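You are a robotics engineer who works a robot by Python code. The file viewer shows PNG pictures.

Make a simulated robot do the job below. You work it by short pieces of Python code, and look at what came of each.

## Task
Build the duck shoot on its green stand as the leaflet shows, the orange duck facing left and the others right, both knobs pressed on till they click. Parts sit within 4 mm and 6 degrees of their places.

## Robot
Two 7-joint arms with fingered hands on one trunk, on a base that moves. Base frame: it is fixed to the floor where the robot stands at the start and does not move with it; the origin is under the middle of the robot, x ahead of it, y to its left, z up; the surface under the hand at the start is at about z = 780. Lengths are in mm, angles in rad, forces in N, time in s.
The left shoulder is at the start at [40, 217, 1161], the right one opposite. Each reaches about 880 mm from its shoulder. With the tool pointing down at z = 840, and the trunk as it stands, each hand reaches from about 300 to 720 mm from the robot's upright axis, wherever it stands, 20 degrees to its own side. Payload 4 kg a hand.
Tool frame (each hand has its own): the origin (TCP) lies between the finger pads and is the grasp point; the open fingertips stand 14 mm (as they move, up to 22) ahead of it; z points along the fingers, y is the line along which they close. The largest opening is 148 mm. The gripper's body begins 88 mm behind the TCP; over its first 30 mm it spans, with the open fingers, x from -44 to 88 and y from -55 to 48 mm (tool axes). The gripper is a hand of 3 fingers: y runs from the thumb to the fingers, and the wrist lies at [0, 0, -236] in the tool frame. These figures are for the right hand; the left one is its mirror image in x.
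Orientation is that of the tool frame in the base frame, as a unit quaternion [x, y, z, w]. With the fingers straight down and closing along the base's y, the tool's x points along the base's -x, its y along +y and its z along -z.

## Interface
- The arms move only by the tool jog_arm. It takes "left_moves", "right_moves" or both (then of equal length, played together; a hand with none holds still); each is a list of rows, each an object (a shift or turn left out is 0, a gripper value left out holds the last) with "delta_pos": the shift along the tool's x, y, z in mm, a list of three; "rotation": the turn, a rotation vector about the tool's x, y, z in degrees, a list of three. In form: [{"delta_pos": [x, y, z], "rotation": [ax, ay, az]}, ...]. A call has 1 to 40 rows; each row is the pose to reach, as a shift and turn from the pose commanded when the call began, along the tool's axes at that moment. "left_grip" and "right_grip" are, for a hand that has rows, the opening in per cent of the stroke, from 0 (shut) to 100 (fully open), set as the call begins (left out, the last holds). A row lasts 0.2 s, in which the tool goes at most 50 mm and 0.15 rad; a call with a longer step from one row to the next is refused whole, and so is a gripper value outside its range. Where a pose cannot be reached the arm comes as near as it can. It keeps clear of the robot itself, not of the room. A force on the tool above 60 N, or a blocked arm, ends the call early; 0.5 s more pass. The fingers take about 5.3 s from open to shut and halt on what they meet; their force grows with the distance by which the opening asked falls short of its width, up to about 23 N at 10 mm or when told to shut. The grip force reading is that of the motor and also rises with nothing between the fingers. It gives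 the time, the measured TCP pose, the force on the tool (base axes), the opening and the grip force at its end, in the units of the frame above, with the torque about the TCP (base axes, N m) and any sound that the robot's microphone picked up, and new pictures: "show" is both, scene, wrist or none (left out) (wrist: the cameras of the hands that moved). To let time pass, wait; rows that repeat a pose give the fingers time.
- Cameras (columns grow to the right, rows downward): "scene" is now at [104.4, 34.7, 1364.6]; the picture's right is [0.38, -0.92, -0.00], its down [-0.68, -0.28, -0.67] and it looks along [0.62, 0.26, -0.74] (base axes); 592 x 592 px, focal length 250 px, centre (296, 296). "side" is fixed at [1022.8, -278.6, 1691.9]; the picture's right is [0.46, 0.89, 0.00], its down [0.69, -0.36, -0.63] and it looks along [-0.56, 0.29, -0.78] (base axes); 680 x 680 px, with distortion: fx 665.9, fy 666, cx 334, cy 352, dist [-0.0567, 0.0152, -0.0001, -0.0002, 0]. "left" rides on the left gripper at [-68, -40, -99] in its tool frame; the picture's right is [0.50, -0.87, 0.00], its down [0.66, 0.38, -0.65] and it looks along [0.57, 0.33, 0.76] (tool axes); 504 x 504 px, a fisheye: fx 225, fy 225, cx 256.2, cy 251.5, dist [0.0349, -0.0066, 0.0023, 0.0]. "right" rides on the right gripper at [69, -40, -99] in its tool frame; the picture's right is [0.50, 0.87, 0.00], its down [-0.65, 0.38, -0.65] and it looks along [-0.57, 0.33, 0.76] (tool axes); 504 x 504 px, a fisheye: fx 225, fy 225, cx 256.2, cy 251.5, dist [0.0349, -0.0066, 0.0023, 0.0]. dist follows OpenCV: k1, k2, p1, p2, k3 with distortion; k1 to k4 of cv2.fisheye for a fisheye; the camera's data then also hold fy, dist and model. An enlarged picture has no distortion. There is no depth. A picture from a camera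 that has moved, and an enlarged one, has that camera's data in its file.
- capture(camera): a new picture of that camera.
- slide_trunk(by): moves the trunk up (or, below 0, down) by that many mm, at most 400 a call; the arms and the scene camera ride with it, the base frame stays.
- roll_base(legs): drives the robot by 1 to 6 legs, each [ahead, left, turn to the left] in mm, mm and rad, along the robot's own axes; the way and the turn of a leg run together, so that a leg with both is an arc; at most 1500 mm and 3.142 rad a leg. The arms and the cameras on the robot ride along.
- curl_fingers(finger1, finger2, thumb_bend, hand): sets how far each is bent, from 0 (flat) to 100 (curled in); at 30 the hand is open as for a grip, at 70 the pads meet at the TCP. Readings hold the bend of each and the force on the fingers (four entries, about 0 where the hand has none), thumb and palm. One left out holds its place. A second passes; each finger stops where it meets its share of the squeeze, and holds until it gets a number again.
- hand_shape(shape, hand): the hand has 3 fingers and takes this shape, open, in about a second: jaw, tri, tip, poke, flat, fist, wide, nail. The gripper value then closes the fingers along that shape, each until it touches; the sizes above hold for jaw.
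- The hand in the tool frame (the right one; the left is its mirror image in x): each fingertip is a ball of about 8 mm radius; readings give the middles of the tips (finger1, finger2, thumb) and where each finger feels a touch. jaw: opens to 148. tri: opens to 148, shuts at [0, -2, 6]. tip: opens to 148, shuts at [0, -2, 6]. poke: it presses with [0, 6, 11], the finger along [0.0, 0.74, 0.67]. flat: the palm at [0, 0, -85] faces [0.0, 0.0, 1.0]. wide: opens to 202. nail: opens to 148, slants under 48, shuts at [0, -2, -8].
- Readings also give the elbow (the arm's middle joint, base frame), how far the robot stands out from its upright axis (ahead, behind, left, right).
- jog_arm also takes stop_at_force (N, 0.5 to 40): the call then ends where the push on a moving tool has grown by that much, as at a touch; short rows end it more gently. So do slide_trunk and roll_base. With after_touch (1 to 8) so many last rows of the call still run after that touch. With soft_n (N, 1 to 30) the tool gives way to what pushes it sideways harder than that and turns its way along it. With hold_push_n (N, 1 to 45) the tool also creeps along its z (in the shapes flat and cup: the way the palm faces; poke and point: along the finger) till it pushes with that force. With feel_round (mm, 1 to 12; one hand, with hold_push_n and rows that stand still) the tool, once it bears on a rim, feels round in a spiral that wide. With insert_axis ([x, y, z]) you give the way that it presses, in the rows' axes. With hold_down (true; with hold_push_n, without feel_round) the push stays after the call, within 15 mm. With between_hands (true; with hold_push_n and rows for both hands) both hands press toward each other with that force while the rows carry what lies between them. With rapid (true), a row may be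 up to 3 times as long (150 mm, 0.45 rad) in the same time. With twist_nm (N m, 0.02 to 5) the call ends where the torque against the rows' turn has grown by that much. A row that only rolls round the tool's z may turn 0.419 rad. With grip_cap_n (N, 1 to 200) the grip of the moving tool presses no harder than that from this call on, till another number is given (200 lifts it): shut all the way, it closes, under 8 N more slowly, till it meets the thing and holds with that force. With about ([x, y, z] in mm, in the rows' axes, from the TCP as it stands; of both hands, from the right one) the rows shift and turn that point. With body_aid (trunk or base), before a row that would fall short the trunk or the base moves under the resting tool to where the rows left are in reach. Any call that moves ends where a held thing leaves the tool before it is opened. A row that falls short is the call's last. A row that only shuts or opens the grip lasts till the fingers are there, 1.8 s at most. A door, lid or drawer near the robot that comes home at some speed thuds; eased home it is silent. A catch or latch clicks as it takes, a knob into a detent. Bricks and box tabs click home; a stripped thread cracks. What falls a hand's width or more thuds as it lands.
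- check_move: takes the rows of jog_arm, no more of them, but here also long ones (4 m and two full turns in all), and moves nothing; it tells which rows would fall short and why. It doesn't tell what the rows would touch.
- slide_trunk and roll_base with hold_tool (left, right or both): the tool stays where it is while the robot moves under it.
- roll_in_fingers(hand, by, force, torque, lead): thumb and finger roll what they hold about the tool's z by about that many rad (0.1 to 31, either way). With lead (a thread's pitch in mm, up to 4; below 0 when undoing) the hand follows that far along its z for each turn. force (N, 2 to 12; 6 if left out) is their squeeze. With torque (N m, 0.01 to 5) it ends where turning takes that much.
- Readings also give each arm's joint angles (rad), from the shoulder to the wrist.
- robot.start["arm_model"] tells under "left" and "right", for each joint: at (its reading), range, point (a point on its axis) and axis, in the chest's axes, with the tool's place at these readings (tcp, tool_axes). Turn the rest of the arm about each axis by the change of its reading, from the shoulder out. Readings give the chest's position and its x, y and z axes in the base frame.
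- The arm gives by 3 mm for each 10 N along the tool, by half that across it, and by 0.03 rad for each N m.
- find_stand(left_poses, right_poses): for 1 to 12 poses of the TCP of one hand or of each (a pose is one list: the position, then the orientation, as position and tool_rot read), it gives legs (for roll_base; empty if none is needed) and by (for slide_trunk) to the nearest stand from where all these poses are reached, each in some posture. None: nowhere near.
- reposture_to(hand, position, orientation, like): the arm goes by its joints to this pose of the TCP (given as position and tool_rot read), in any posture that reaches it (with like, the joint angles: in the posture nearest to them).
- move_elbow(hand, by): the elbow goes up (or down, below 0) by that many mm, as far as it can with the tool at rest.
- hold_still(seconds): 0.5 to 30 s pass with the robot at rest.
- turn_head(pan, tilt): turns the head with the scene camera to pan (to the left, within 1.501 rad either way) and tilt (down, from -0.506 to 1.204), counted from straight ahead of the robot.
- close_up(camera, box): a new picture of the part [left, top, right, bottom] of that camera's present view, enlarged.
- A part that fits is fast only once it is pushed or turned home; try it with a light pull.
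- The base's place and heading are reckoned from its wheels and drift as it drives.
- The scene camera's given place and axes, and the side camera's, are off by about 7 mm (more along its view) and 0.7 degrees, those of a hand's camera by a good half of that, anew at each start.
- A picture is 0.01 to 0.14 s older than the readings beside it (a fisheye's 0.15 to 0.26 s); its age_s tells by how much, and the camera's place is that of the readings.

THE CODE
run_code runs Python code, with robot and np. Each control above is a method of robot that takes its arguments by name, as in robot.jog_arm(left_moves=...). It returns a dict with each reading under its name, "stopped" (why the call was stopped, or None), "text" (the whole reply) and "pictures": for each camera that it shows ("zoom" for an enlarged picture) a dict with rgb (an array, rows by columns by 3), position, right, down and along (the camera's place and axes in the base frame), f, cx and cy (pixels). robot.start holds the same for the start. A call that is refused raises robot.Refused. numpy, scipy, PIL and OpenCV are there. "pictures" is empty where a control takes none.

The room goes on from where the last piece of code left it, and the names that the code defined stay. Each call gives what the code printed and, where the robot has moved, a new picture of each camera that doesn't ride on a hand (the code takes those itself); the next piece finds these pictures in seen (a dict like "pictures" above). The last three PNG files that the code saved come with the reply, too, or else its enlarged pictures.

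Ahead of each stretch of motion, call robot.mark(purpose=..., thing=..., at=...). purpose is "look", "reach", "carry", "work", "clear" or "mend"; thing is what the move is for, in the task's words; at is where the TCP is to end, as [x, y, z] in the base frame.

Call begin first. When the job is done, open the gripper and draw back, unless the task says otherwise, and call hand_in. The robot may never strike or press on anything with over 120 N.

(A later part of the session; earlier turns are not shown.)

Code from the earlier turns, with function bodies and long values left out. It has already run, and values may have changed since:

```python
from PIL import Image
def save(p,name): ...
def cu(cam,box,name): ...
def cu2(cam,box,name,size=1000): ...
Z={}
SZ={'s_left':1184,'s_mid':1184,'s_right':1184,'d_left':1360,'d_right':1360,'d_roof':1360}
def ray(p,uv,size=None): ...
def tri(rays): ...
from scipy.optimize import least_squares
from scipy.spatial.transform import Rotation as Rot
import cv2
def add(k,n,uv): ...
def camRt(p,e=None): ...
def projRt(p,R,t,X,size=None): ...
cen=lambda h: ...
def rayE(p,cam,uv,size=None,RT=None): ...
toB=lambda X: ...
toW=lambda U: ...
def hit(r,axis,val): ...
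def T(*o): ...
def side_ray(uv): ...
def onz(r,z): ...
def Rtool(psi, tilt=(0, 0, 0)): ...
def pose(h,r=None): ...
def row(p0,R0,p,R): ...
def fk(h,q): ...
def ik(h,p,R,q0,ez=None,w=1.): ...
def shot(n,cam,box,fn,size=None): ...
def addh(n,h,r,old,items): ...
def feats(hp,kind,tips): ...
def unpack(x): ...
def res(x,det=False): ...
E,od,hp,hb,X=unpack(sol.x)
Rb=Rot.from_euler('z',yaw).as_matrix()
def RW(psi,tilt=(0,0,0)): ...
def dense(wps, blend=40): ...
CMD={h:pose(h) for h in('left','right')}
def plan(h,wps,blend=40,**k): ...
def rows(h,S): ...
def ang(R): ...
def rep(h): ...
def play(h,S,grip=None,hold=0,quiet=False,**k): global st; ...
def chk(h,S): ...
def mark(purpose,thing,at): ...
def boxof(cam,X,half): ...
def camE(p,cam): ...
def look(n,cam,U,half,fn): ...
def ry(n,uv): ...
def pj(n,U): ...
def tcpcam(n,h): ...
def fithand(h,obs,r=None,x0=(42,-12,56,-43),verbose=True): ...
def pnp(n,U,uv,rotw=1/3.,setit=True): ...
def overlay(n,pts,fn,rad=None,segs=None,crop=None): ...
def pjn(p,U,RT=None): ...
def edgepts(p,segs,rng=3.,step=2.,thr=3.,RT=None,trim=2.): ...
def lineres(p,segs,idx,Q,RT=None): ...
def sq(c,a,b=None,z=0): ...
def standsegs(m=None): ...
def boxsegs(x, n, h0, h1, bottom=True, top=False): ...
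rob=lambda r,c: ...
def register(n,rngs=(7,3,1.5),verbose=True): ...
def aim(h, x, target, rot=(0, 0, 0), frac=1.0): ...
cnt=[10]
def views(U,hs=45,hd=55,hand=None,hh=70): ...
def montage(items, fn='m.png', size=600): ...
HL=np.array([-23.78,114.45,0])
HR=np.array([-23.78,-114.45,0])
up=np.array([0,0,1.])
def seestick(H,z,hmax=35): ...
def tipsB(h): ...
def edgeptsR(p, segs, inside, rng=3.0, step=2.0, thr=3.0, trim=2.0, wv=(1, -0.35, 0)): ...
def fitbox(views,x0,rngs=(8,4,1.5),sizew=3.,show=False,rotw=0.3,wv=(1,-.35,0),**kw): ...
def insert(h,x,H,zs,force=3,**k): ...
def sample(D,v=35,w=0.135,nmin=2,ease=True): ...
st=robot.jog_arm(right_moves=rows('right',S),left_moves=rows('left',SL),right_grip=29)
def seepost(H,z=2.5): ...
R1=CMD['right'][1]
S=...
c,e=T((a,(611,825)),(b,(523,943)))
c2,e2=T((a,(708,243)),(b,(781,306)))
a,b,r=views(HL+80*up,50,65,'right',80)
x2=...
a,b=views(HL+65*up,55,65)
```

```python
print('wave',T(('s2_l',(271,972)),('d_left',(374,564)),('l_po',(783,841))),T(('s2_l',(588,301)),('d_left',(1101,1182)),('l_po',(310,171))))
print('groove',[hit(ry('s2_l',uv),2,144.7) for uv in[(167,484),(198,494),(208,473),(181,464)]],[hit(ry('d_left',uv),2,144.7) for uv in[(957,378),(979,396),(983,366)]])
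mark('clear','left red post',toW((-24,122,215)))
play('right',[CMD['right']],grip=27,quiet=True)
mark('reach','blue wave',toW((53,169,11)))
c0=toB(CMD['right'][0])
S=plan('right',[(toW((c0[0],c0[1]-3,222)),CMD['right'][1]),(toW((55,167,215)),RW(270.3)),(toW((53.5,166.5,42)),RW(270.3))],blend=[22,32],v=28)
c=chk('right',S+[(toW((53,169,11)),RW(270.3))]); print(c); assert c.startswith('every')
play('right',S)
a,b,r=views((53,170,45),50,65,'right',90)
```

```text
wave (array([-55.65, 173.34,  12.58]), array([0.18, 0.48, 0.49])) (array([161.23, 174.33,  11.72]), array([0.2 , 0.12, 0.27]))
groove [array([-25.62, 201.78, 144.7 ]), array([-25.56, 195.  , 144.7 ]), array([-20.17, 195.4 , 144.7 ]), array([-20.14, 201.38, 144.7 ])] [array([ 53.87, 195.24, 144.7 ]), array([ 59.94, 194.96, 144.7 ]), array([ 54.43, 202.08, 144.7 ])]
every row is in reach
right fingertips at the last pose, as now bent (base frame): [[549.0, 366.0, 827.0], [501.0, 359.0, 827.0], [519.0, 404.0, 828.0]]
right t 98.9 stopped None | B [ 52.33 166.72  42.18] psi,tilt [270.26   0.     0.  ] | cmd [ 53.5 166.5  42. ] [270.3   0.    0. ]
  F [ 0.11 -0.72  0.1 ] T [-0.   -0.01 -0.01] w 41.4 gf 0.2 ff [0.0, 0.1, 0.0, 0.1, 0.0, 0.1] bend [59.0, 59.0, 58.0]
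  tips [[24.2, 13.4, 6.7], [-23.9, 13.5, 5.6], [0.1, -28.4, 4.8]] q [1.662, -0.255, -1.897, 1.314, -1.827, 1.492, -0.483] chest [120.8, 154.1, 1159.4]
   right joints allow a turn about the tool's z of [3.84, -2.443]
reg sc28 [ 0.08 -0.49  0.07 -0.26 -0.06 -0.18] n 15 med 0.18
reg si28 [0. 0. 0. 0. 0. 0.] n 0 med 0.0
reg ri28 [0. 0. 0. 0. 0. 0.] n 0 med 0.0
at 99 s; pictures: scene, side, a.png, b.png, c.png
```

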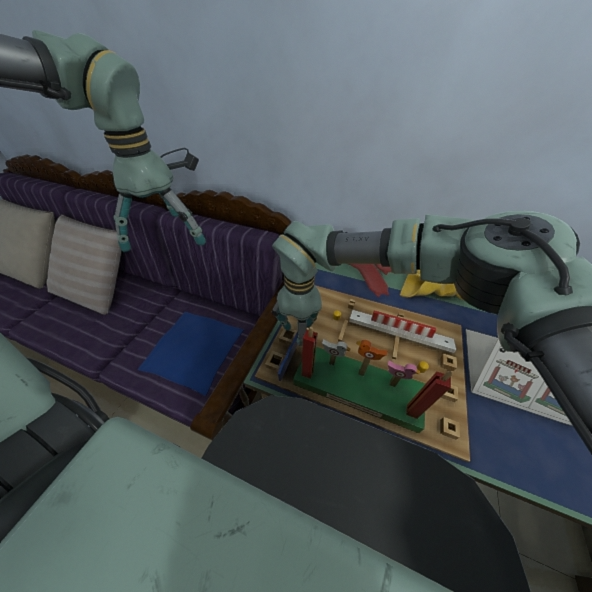

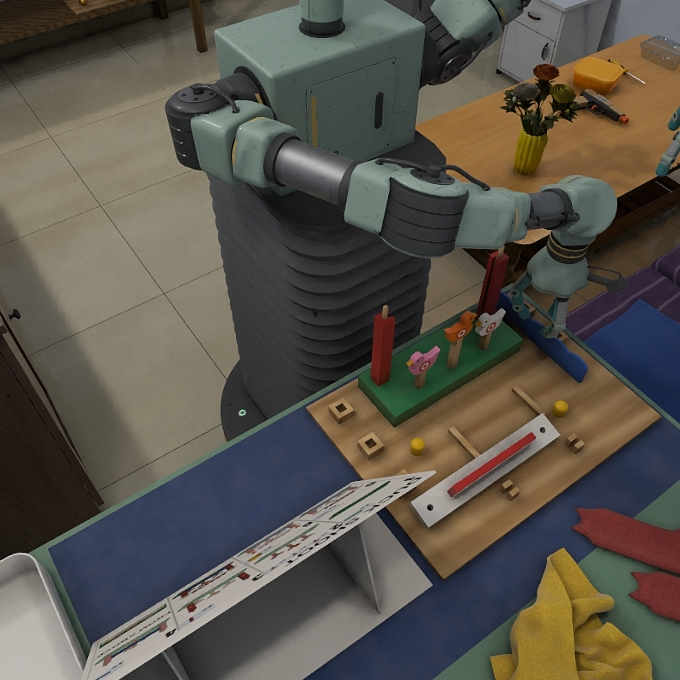

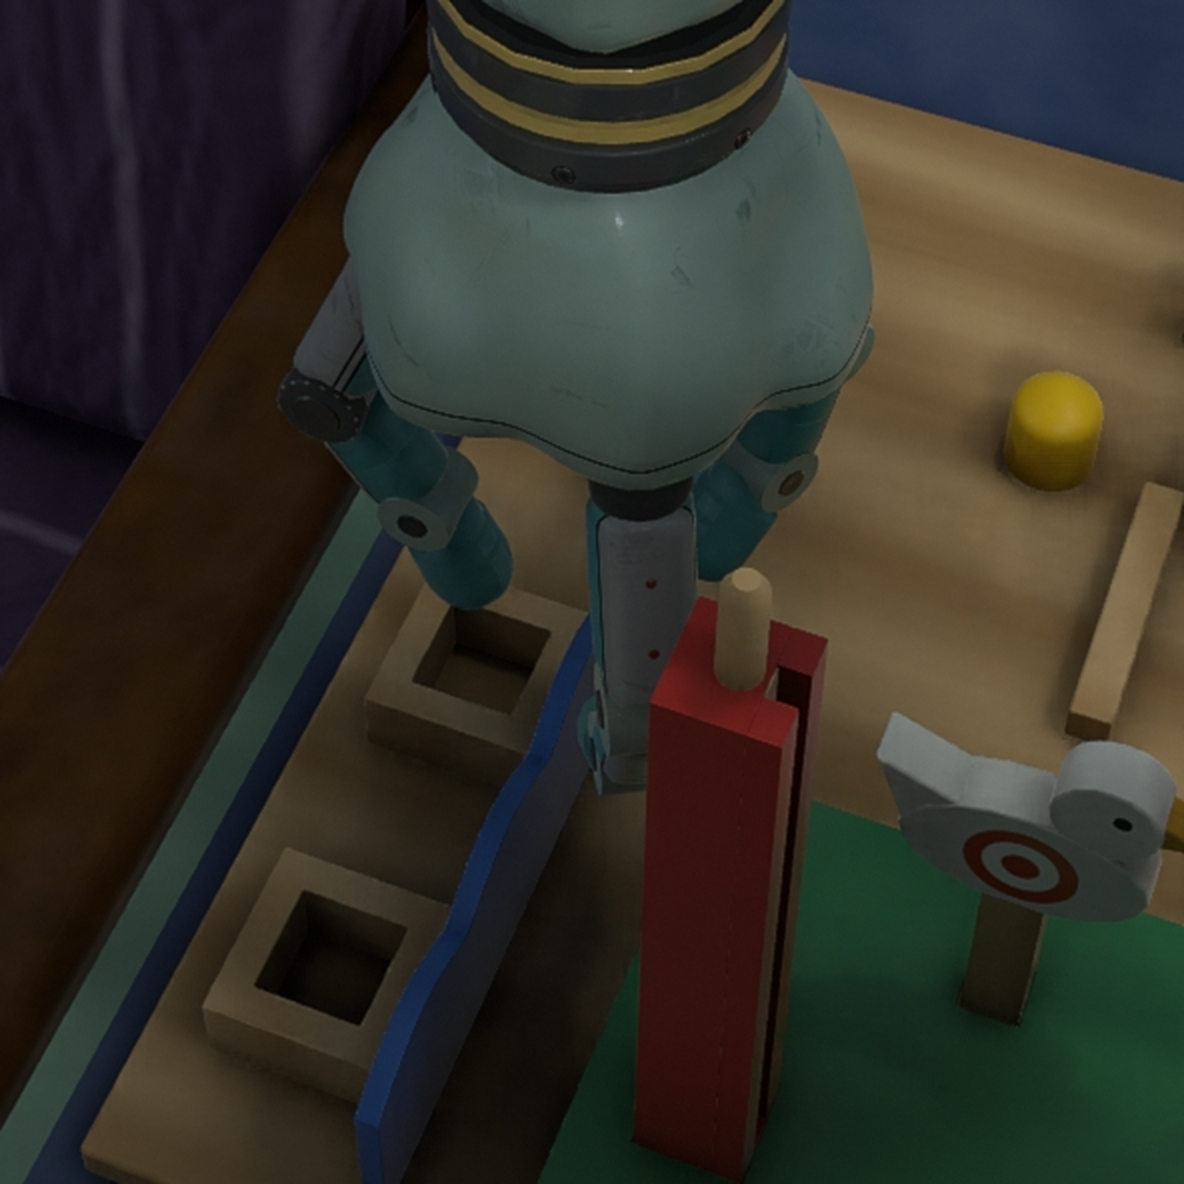

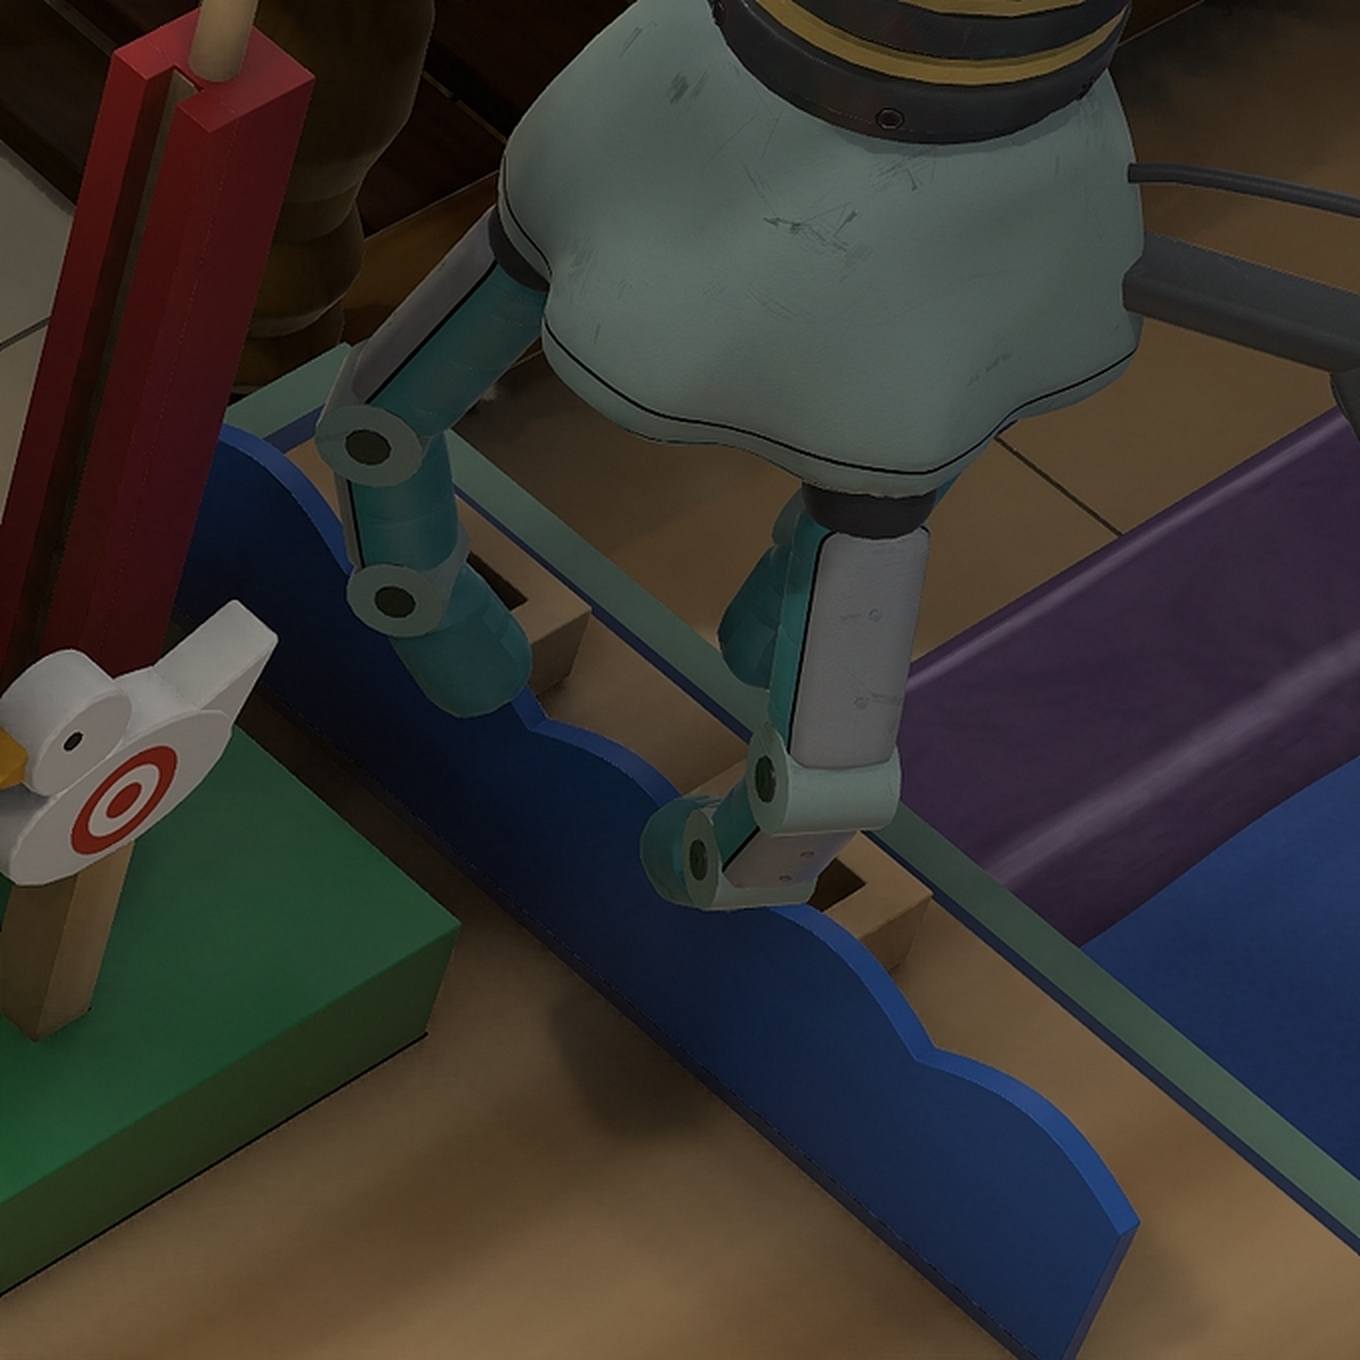

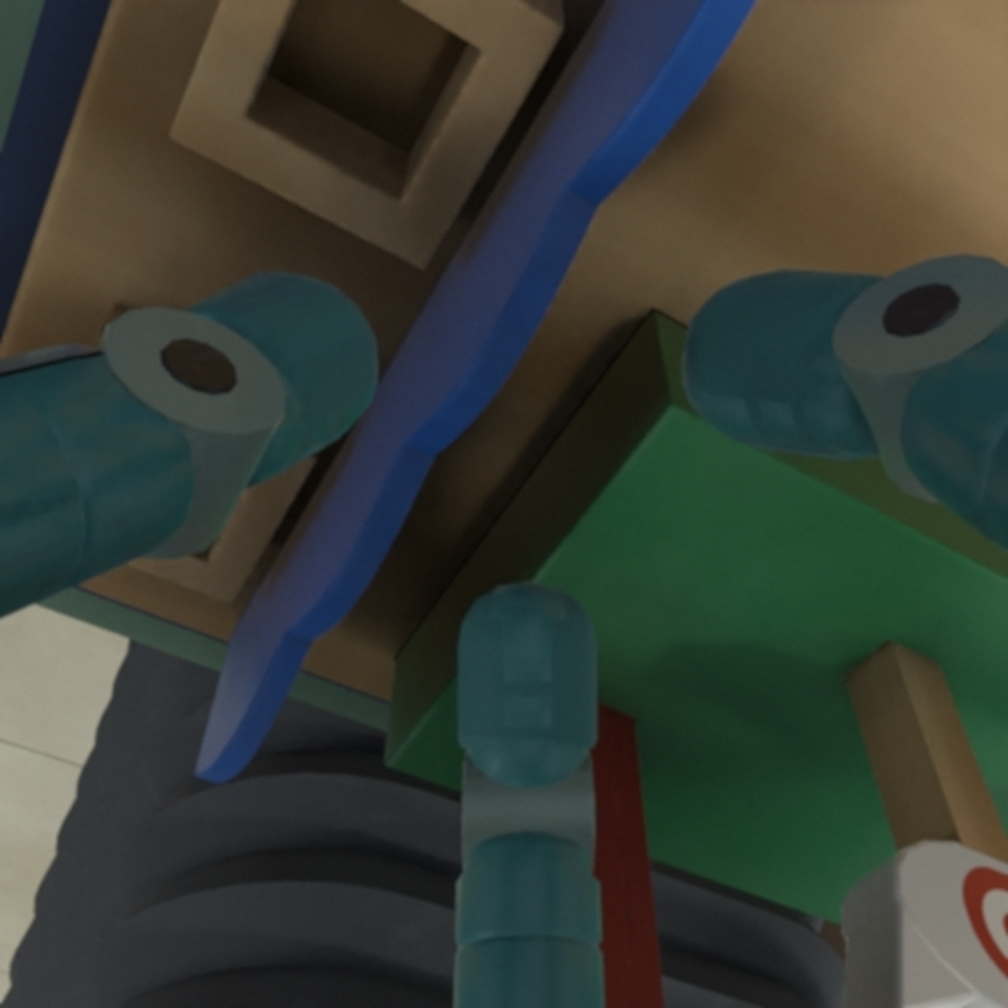

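```python
x=fithand('right',[(a,'d',0,(791,483)),(b,'m',1,(368,447)),(b,'d',1,(395,601)),(b,'m',0,(765,779)),(b,'d',0,(698,860))],x0=(43,-11.3,54.5,-43.3))
assert np.abs(x[:3]).max()<3
print('elbow',toB(st['right_elbow']))
CMD['right']=(pose('right')[0]+Rb@x[:3],CMD['right'][1])
play('right',plan('right',[(toW((53,168.8,11)),RW(270.2))],v=10),grip=21)
assert st['stopped'] is None
play('right',[CMD['right']],grip=0)
a,b,r=views((53,170,15),55,70,'right',90)
```

```text
offset [ 1.17 -1.35  0.26] true TCP [ 53.51 165.37  42.44] par [ 43.23 -11.46  54.16 -43.21] res [-0.3 -0.4 -0.3  0.2 -0.2  0.3  0.1 -0.3  0.1 -0.1]
elbow [   4.38 -101.53  362.68]
right t 100.3 stopped None | B [ 53.19 170.95  10.38] psi,tilt [270.26  -0.11   0.01] | cmd [ 53.  168.8  11. ] [270.2   0.    0. ]
  F [-0.26  0.34  0.9 ] T [ 0.01  0.01 -0.03] w 31.5 gf 0.0 ff [0.1, 0.1, 0.1, 0.0, 0.0, 0.1] bend [62.0, 62.0, 61.0]
  tips [[20.0, 12.2, 5.9], [-20.4, 11.6, 5.7], [0.2, -24.4, 5.9]] q [1.6, -0.276, -1.93, 1.272, -1.852, 1.454, -0.476] chest [120.8, 154.2, 1159.4]
   right joints allow a turn about the tool's z of [3.84, -2.443]
right t 102.4 stopped None | B [ 53.2  171.05  10.18] psi,tilt [270.26   0.     0.  ] | cmd [ 53.  168.8  11. ] [270.2   0.    0. ]
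  F [-0.25  0.44  0.7 ] T [ 0.01 -0.01  0.  ] w 5.1 gf 22.9 ff [0.1, 0.1, 0.0, 0.0, 21.7, 0.0] bend [71.0, 71.0, 68.0]
  tips [[4.9, 3.9, 5.1], [-5.1, 3.1, 4.3], [-0.1, -10.1, 5.3]] q [1.6, -0.276, -1.93, 1.272, -1.852, 1.454, -0.476] chest [120.8, 154.2, 1159.4]
   left_mean force [-0.09, 0.05, 0.14]
   right_mean force [0.34, 0.13, 0.07]
   right_touch [None, None, [0.5, -6.3, 5.2]]
   right joints allow a turn about the tool's z of [3.84, -2.443]
reg sc29 [-0.02  0.03  0.    0.02  0.01  0.01] n 7 med 0.03
reg si29 [0. 0. 0. 0. 0. 0.] n 0 med 0.0
reg ri29 [-0.   -4.3   1.31 -2.58  1.17  0.96] n 4 med 0.37
at 102 s; pictures: scene, side, a.png, b.png, c.png
```

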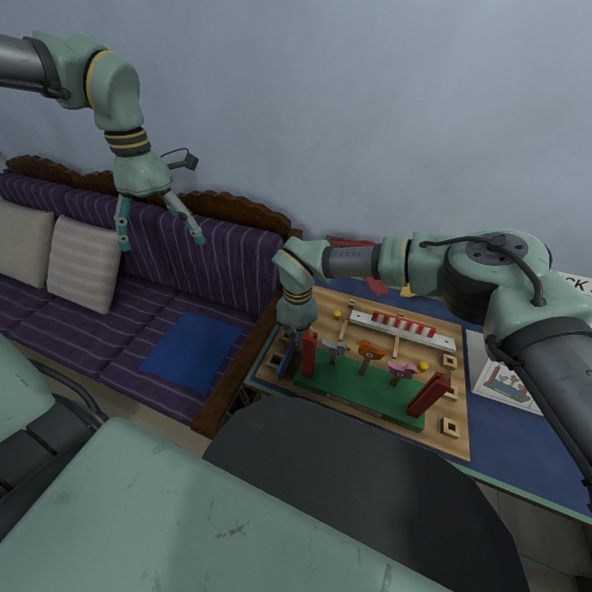

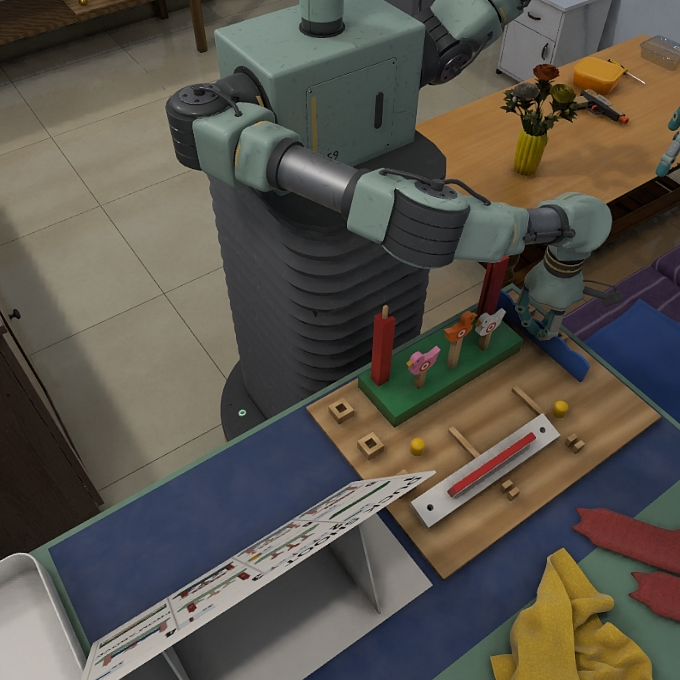

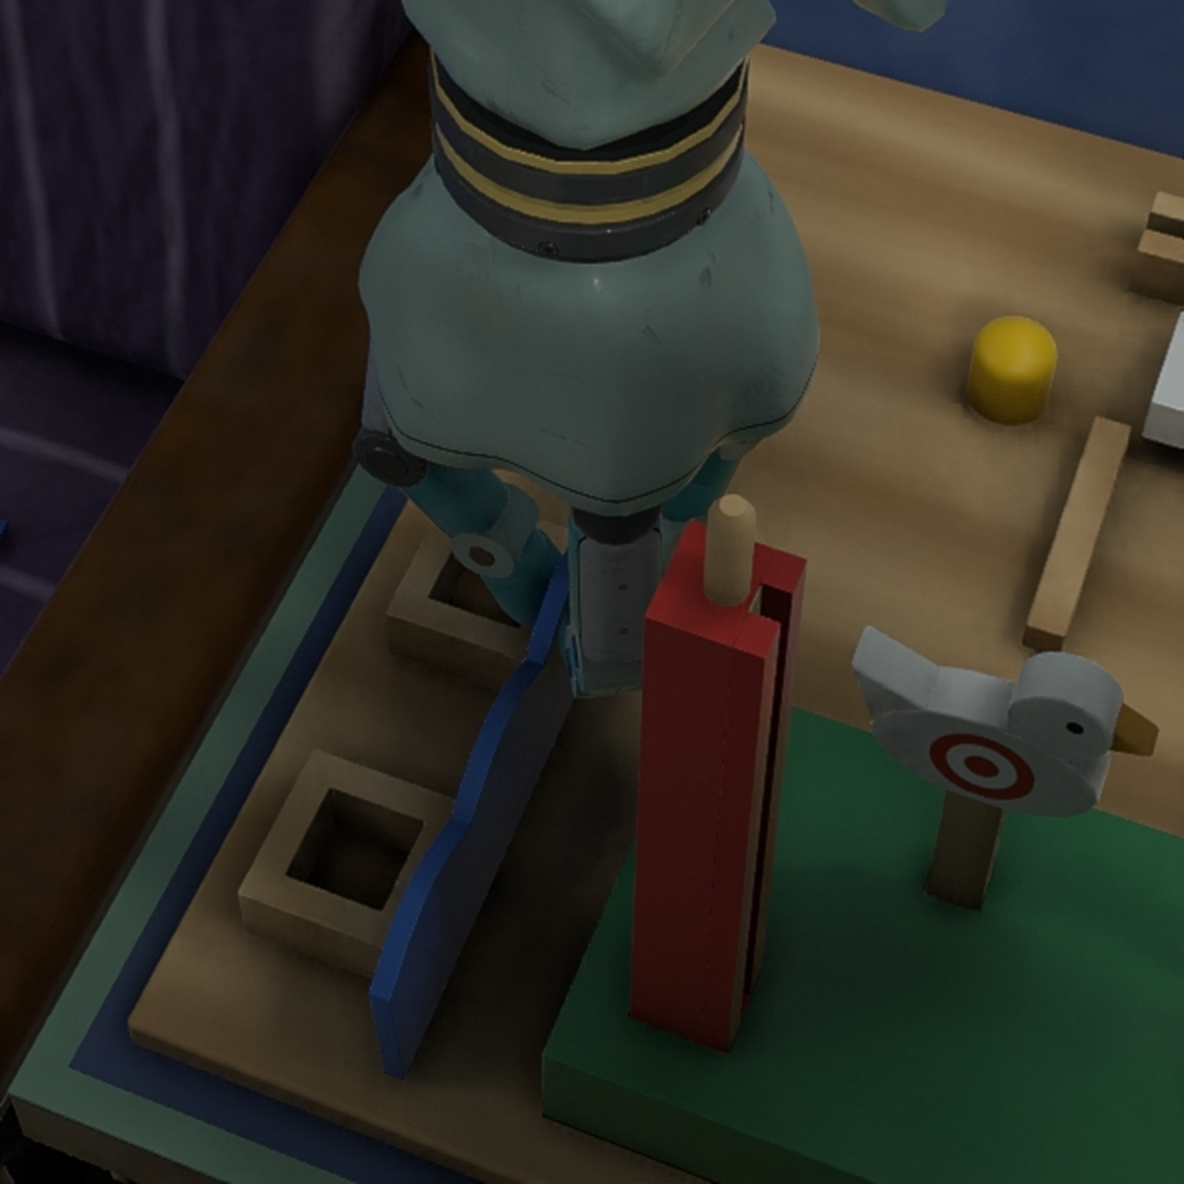

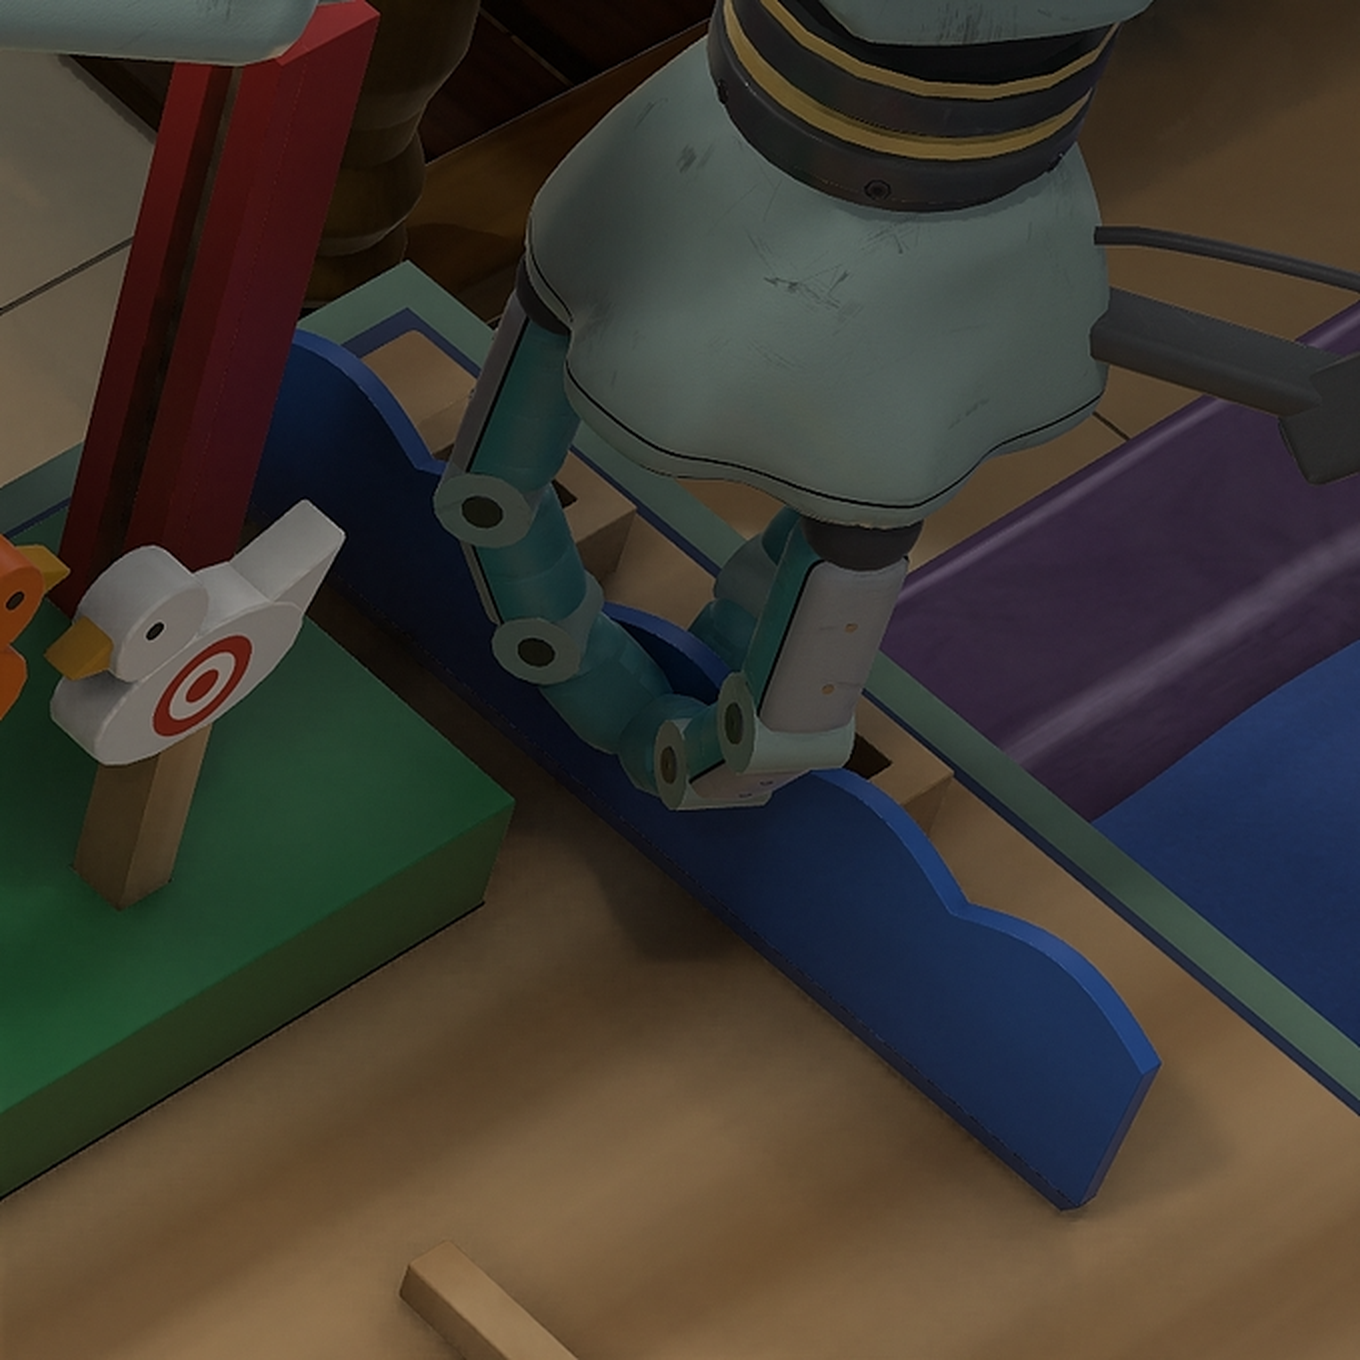

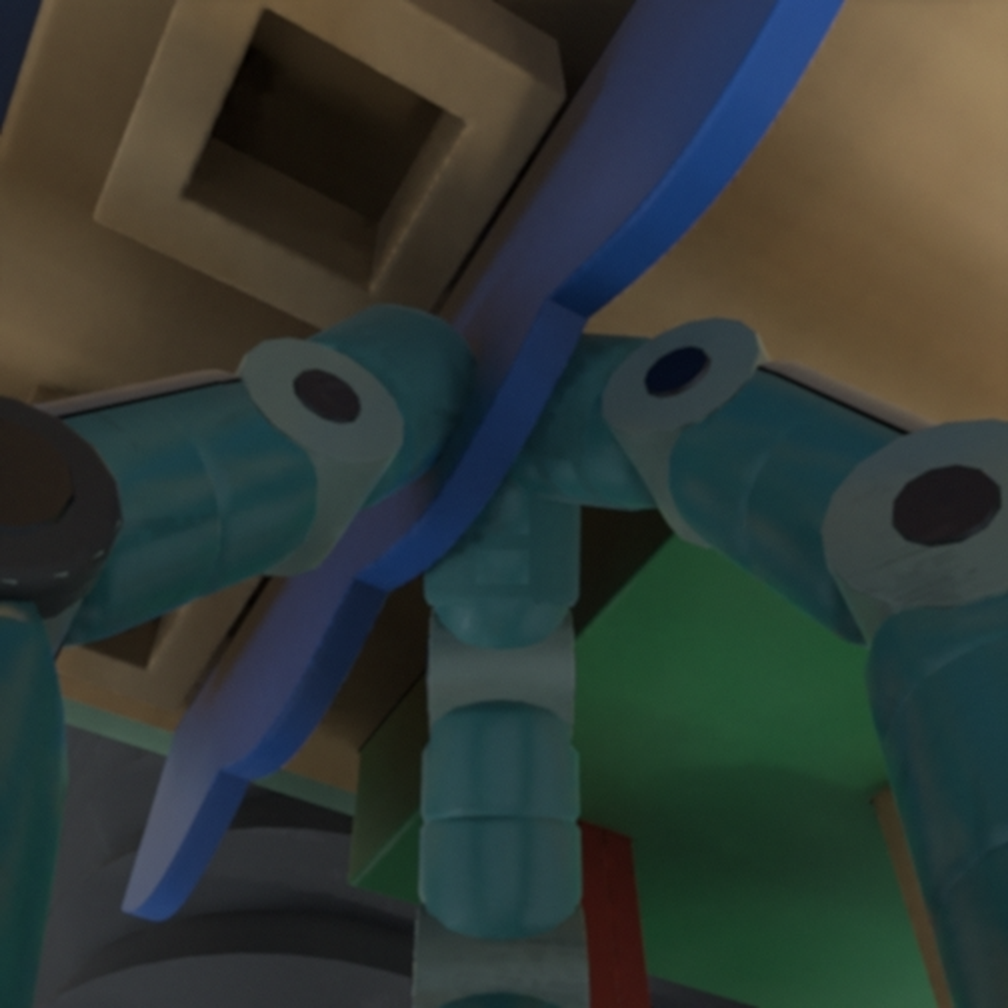

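```python
mark('carry','blue wave',toW((-21,0,37)))
R1=CMD['right'][1]
S=plan('right',[(toW((53,168.5,27)),R1)],v=8,ease=False)
S+=sample(dense([S[-1],(toW((53,170,240)),R1),(toW((-20.5,0,238)),RW(360.1)),(toW((-20.5,0,218)),RW(360.1))],blend=[24,12]),v=28,w=.13)
play('right',S)
def endviews(z,hs=32,hd=40):
    out=[]
    for H in(HL,HR):
        cnt[0]+=1
        for cam,half in(('scene',hs),('side',hd)):
            n=cam[:2]+str(cnt[0]); look(n,cam,H*[1,.92,1]+z*up,half,'a.png'); out.append(n)
    return out
def pair(ns,fn,size=800):
    import os
    Image.fromarray(np.concatenate([(255*(cv2.resize(Z[n]['rgb'],(size,size),interpolation=cv2.INTER_CUBIC)/255.)**.7).astype(np.uint8) for n in ns],1)).save(fn)
    for n in ns: SZ[n]=size
    for f in('a.png','b.png','c.png'):
        if os.path.exists(f): os.remove(f)
EV=endviews(180,40,45); pair(EV[:2],'mL.png'); pair(EV[2:],'mR.png'); print(EV)
```

```text
right t 108.0 stopped None | B [-22.57   3.53 217.48] psi,tilt [359.8   -0.09  -0.08] | cmd [-20.5  -0.  218. ] [0.1 0.  0. ]
  F [-0.37  1.06  0.1 ] T [-0.04 -0.01 -0.01] w 5.1 gf 23.2 ff [0.0, 0.0, 0.0, 0.0, 21.8, 0.0] bend [71.0, 71.0, 68.0]
  tips [[4.9, 3.9, 5.1], [-5.1, 3.1, 4.3], [-0.1, -10.1, 5.3]] q [2.033, 0.236, -1.693, 2.025, -1.663, 1.644, -1.913] chest [121.6, 153.4, 1160.8]
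   right_touch [None, None, [-0.5, -5.2, 5.2]]
   right joints allow a turn about the tool's z of [5.411, -1.047]
['sc30', 'si30', 'sc31', 'si31']
at 108 s; pictures: scene, side, mL.png, mR.png
```

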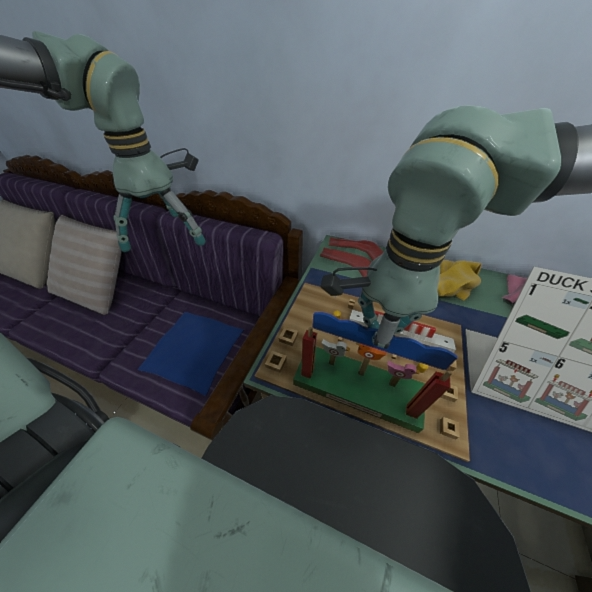

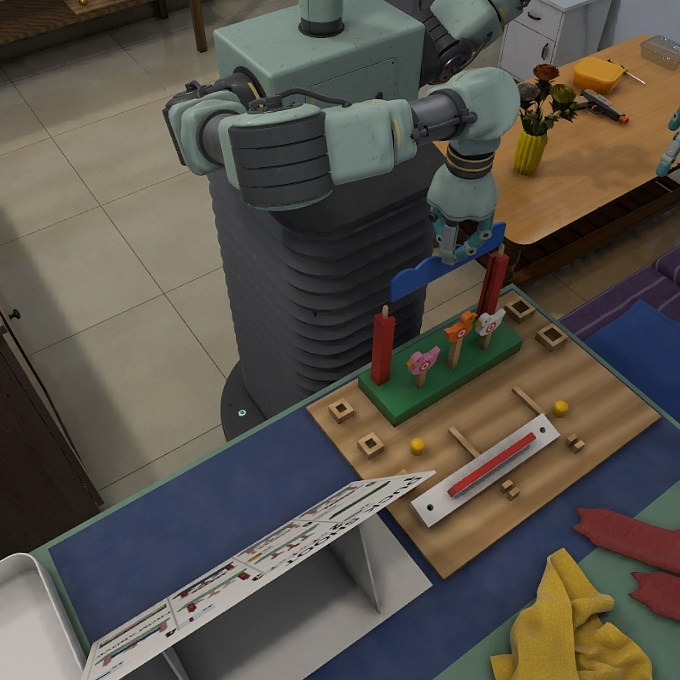

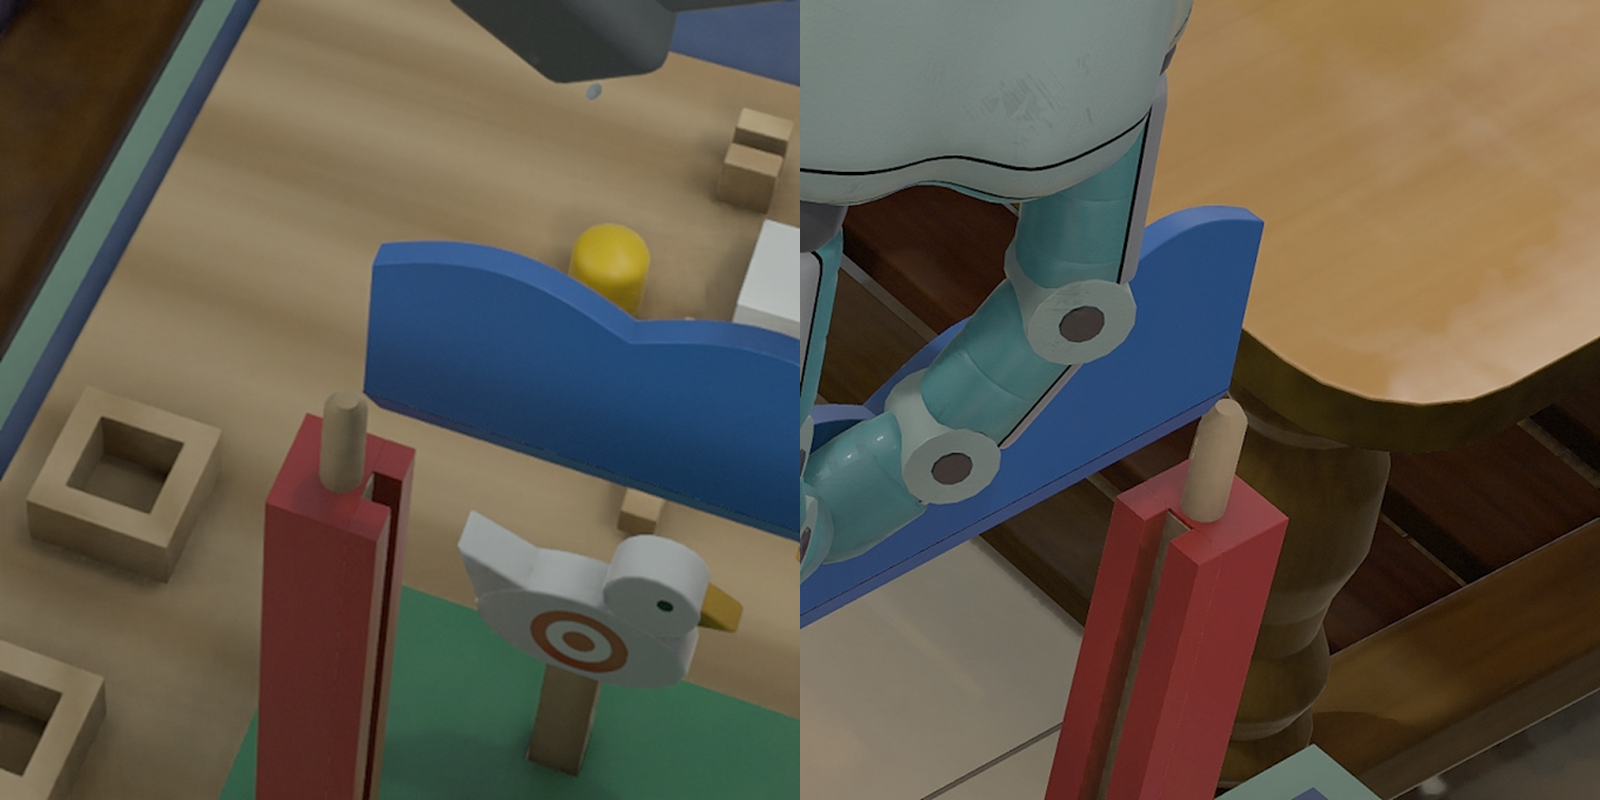

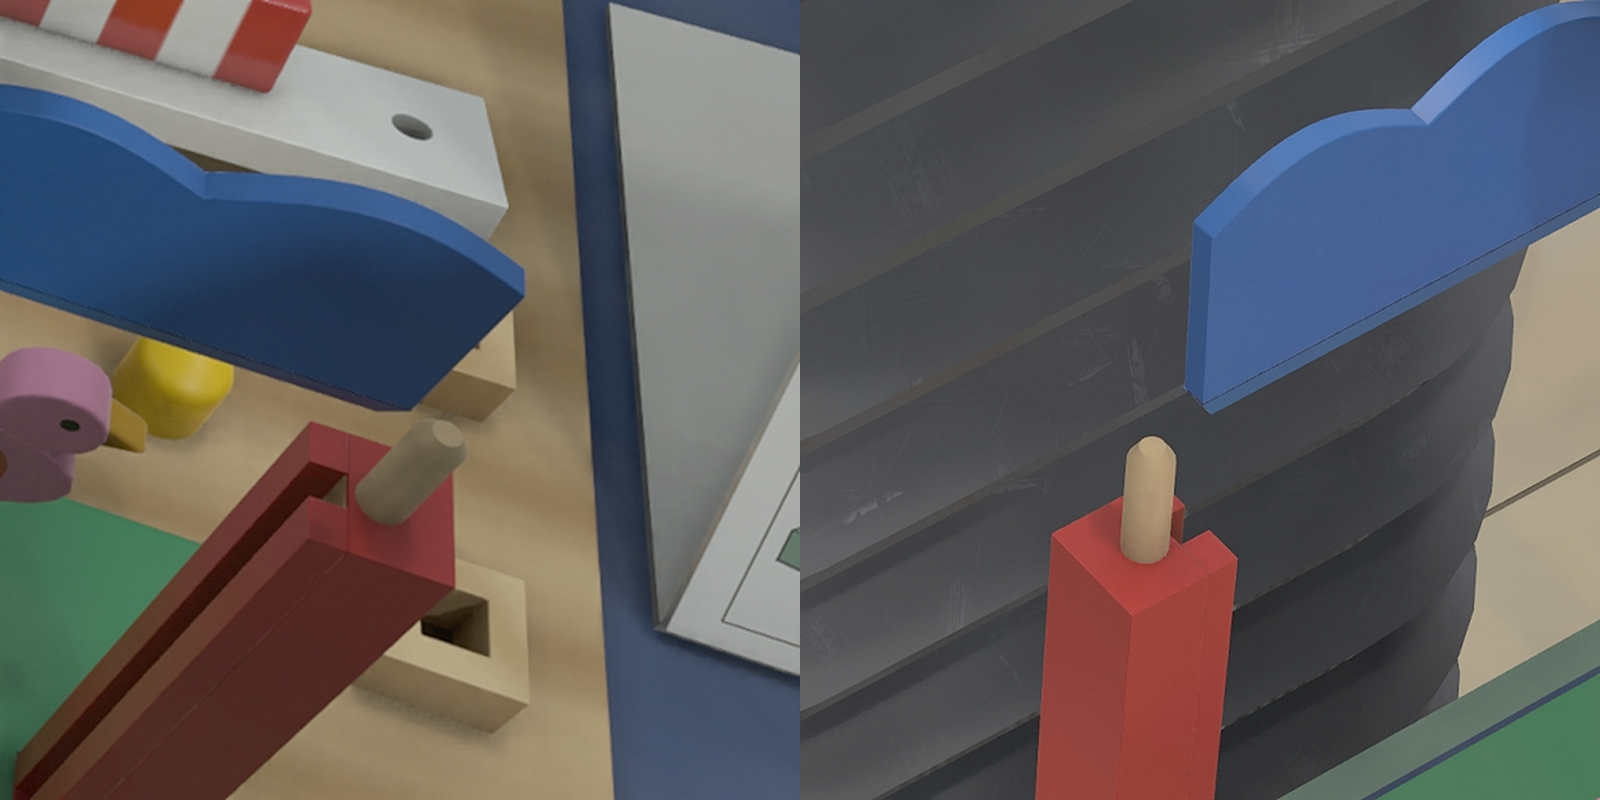

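```python
def fitrigid(obs,x0,model,par0,parw):
    def f(x):
        R=Rot.from_rotvec(np.radians(x[3:6])).as_matrix()
        return np.concatenate([pj(n,R@np.array(model(k,x[6:]))+x[:3])[0]-uv for n,k,uv in obs]+[(x[6:]-par0)*parw])
    s=least_squares(f,np.r_[x0,par0]); print('fit',s.x,'res',s.fun.round(1)); return s.x
wm=lambda k,p:(k[0]*p[0]/2,k[1]*p[1]/2,3 if k[2]==0 else p[2])
obs=[('sc30',(-1,1,1),(374,265)),('sc30',(1,1,1),(382,243)),('sc30',(-1,1,0),(364,391)),('si30',(1,1,1),(464,222)),('si30',(-1,1,1),(448,208)),('si30',(1,1,0),(430,388)),
('sc31',(-1,-1,1),(524,296)),('sc31',(1,-1,1),(523,269)),('sc31',(-1,-1,0),(411,410)),('si31',(-1,-1,1),(394,223)),('si31',(1,-1,1),(412,238)),('si31',(-1,-1,0),(385,386)),('si31',(1,-1,0),(403,404))]
xv=fitrigid(obs,[-24,0,180,0,0,0],wm,np.array([4.5,216.5,38]),0.01)
pm=lambda k,p:(k[0]*p[0]/2,k[1]*p[0]/2,k[2]*p[1])
def fitpost(obs,H):
    def f(x):
        tilt=(x[:3]-H)/149; R=Rot.from_rotvec([-tilt[1],tilt[0],np.radians(x[3])]).as_matrix()
        return np.concatenate([pj(n,R@np.array(pm(k,x[4:]))+x[:3])[0]-uv for n,k,uv in obs])
    s=least_squares(f,np.r_[H+149*up,0,21.8,24.5]); print('post',s.x,s.fun.round(1)); return s.x
pL=fitpost([('sc30',(-1,1,0),(266,502)),('sc30',(-1,-1,0),(377,541)),('sc30',(1,-1,0),(415,450)),('sc30',(1,1,0),(306,414)),('si30',(-1,-1,0),(316,496)),('si30',(1,-1,0),(399,565)),('si30',(1,1,0),(488,518)),('sc30',(0,0,1),(346,400)),('si30',(0,0,1),(428,406))],HL)
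pR=fitpost([('sc31',(-1,1,0),(307,540)),('sc31',(-1,-1,0),(455,587)),('sc31',(1,1,0),(311,423)),('si31',(-1,-1,0),(252,536)),('si31',(1,-1,0),(330,615)),('si31',(1,1,0),(437,558)),('sc31',(0,0,1),(447,433)),('si31',(0,0,1),(352,446))],HR)
# knuckle places in the closed hand
p,R=pose('right')
x=fithand('right',[('si29','m',1,(482,511)),('si29','d',1,(535,651)),('si29','m',0,(734,721)),('si29','d',0,(668,765))],r=Z['si29']['st'],x0=(26,-8,43,-38))
print('orange head',hit(ry('sc25',(1184,440)),0,28),hit(ry('si25',(446,933)),0,16))
```

```text
fit [-23.93   2.1  178.76   0.32  -1.64   0.06   4.58 216.82  39.59] res [-0.7 -1.   0.3  0.4 -0.2 -0.   1.4  0.4 -1.5  0.6 -0.6 -0.6  0.3  0.4  0.4  0.2 -0.4 -0.3  0.2 -1.   0.2  0.5  0.4  1.  -0.1 -0.5  0.   0.   0. ]
post [-23.95 114.25 150.52  -0.56  21.6   24.07] [-0.4  1.3 -0.4  0.5  0.2 -0.2  1.  -0.2  0.9  0.2  0.3 -0.5  0.4 -0.4  0.6 -0.2 -0.1  0.1]
post [ -23.73 -114.4   150.01    0.06   21.6    24.35] [ 1.4 -0.6 -0.6  1.  -0.7 -0.5  0.2 -1.4  1.7  0.6 -0.4  1.   0.7  1.2  0.4 -0.3]
offset [ -744.94  1243.27 -1486.87] true TCP [ -691.74  1414.32 -1476.69] par [ 57.42  18.65 101.23 -64.64] res [ 1.1 -0.9 -0.  -0.3 -0.4  1.1 -0.7  0.1]
orange head [ 28.    18.31 116.95] [ 16.    19.44 116.25]
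at 108 s; pictures: none, as the robot has not moved
```

```python
r_=Z['si29']['st']; p,R=pose('right',r_); p=p+Rb@[1.17,-1.35,.26]
for nm,uv,w in(('mid',(482,511),hp[5]),('dist',(535,651),hp[2])):
    o,d=ry('si29',uv); o=R.T@(o-p); d=R.T@d; e=np.array([-.866,.5,0]); l=np.array([.5,.866,0]); t=(w-o@l)/(d@l); X=o+t*d; print(nm,X@e,X[2])
GC=np.array([-23.7,-0.08,0])
play('right',plan('right',[aim('right',xv,GC+175*up,rot=(0,-1.64,0.05)),aim('right',xv,GC+153*up,rot=(0,-1.64,0.05))],v=7,blend=2))
EV=endviews(160,40,45); pair(EV[:2],'mL.png'); pair(EV[2:],'mR.png'); print(EV)
```

```text
mid 41.05273858991082 -40.752005728485756
dist 25.064142061504434 -10.7433643929337
right t 109.6 stopped None | B [-20.78   1.79 192.48] psi,tilt [359.96   0.07  -0.25] | cmd [-20.27  -1.96 192.23] [ 0.08 -0.32 -0.  ]
  F [-0.11 -0.09 -0.2 ] T [ 0.01 -0.01  0.01] w 5.1 gf 23.0 ff [0.0, 0.0, 0.0, 0.1, 21.8, 0.0] bend [71.0, 71.0, 68.0]
  tips [[4.9, 3.9, 5.1], [-5.1, 3.1, 4.3], [-0.1, -10.1, 5.3]] q [1.988, 0.234, -1.724, 2.054, -1.712, 1.604, -1.868] chest [121.5, 153.2, 1160.8]
   right_touch [None, None, [-0.2, -6.1, 5.8]]
   right joints allow a turn about the tool's z of [5.411, -1.047]
['sc32', 'si32', 'sc33', 'si33']
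at 110 s; pictures: scene, side, mL.png, mR.png
```

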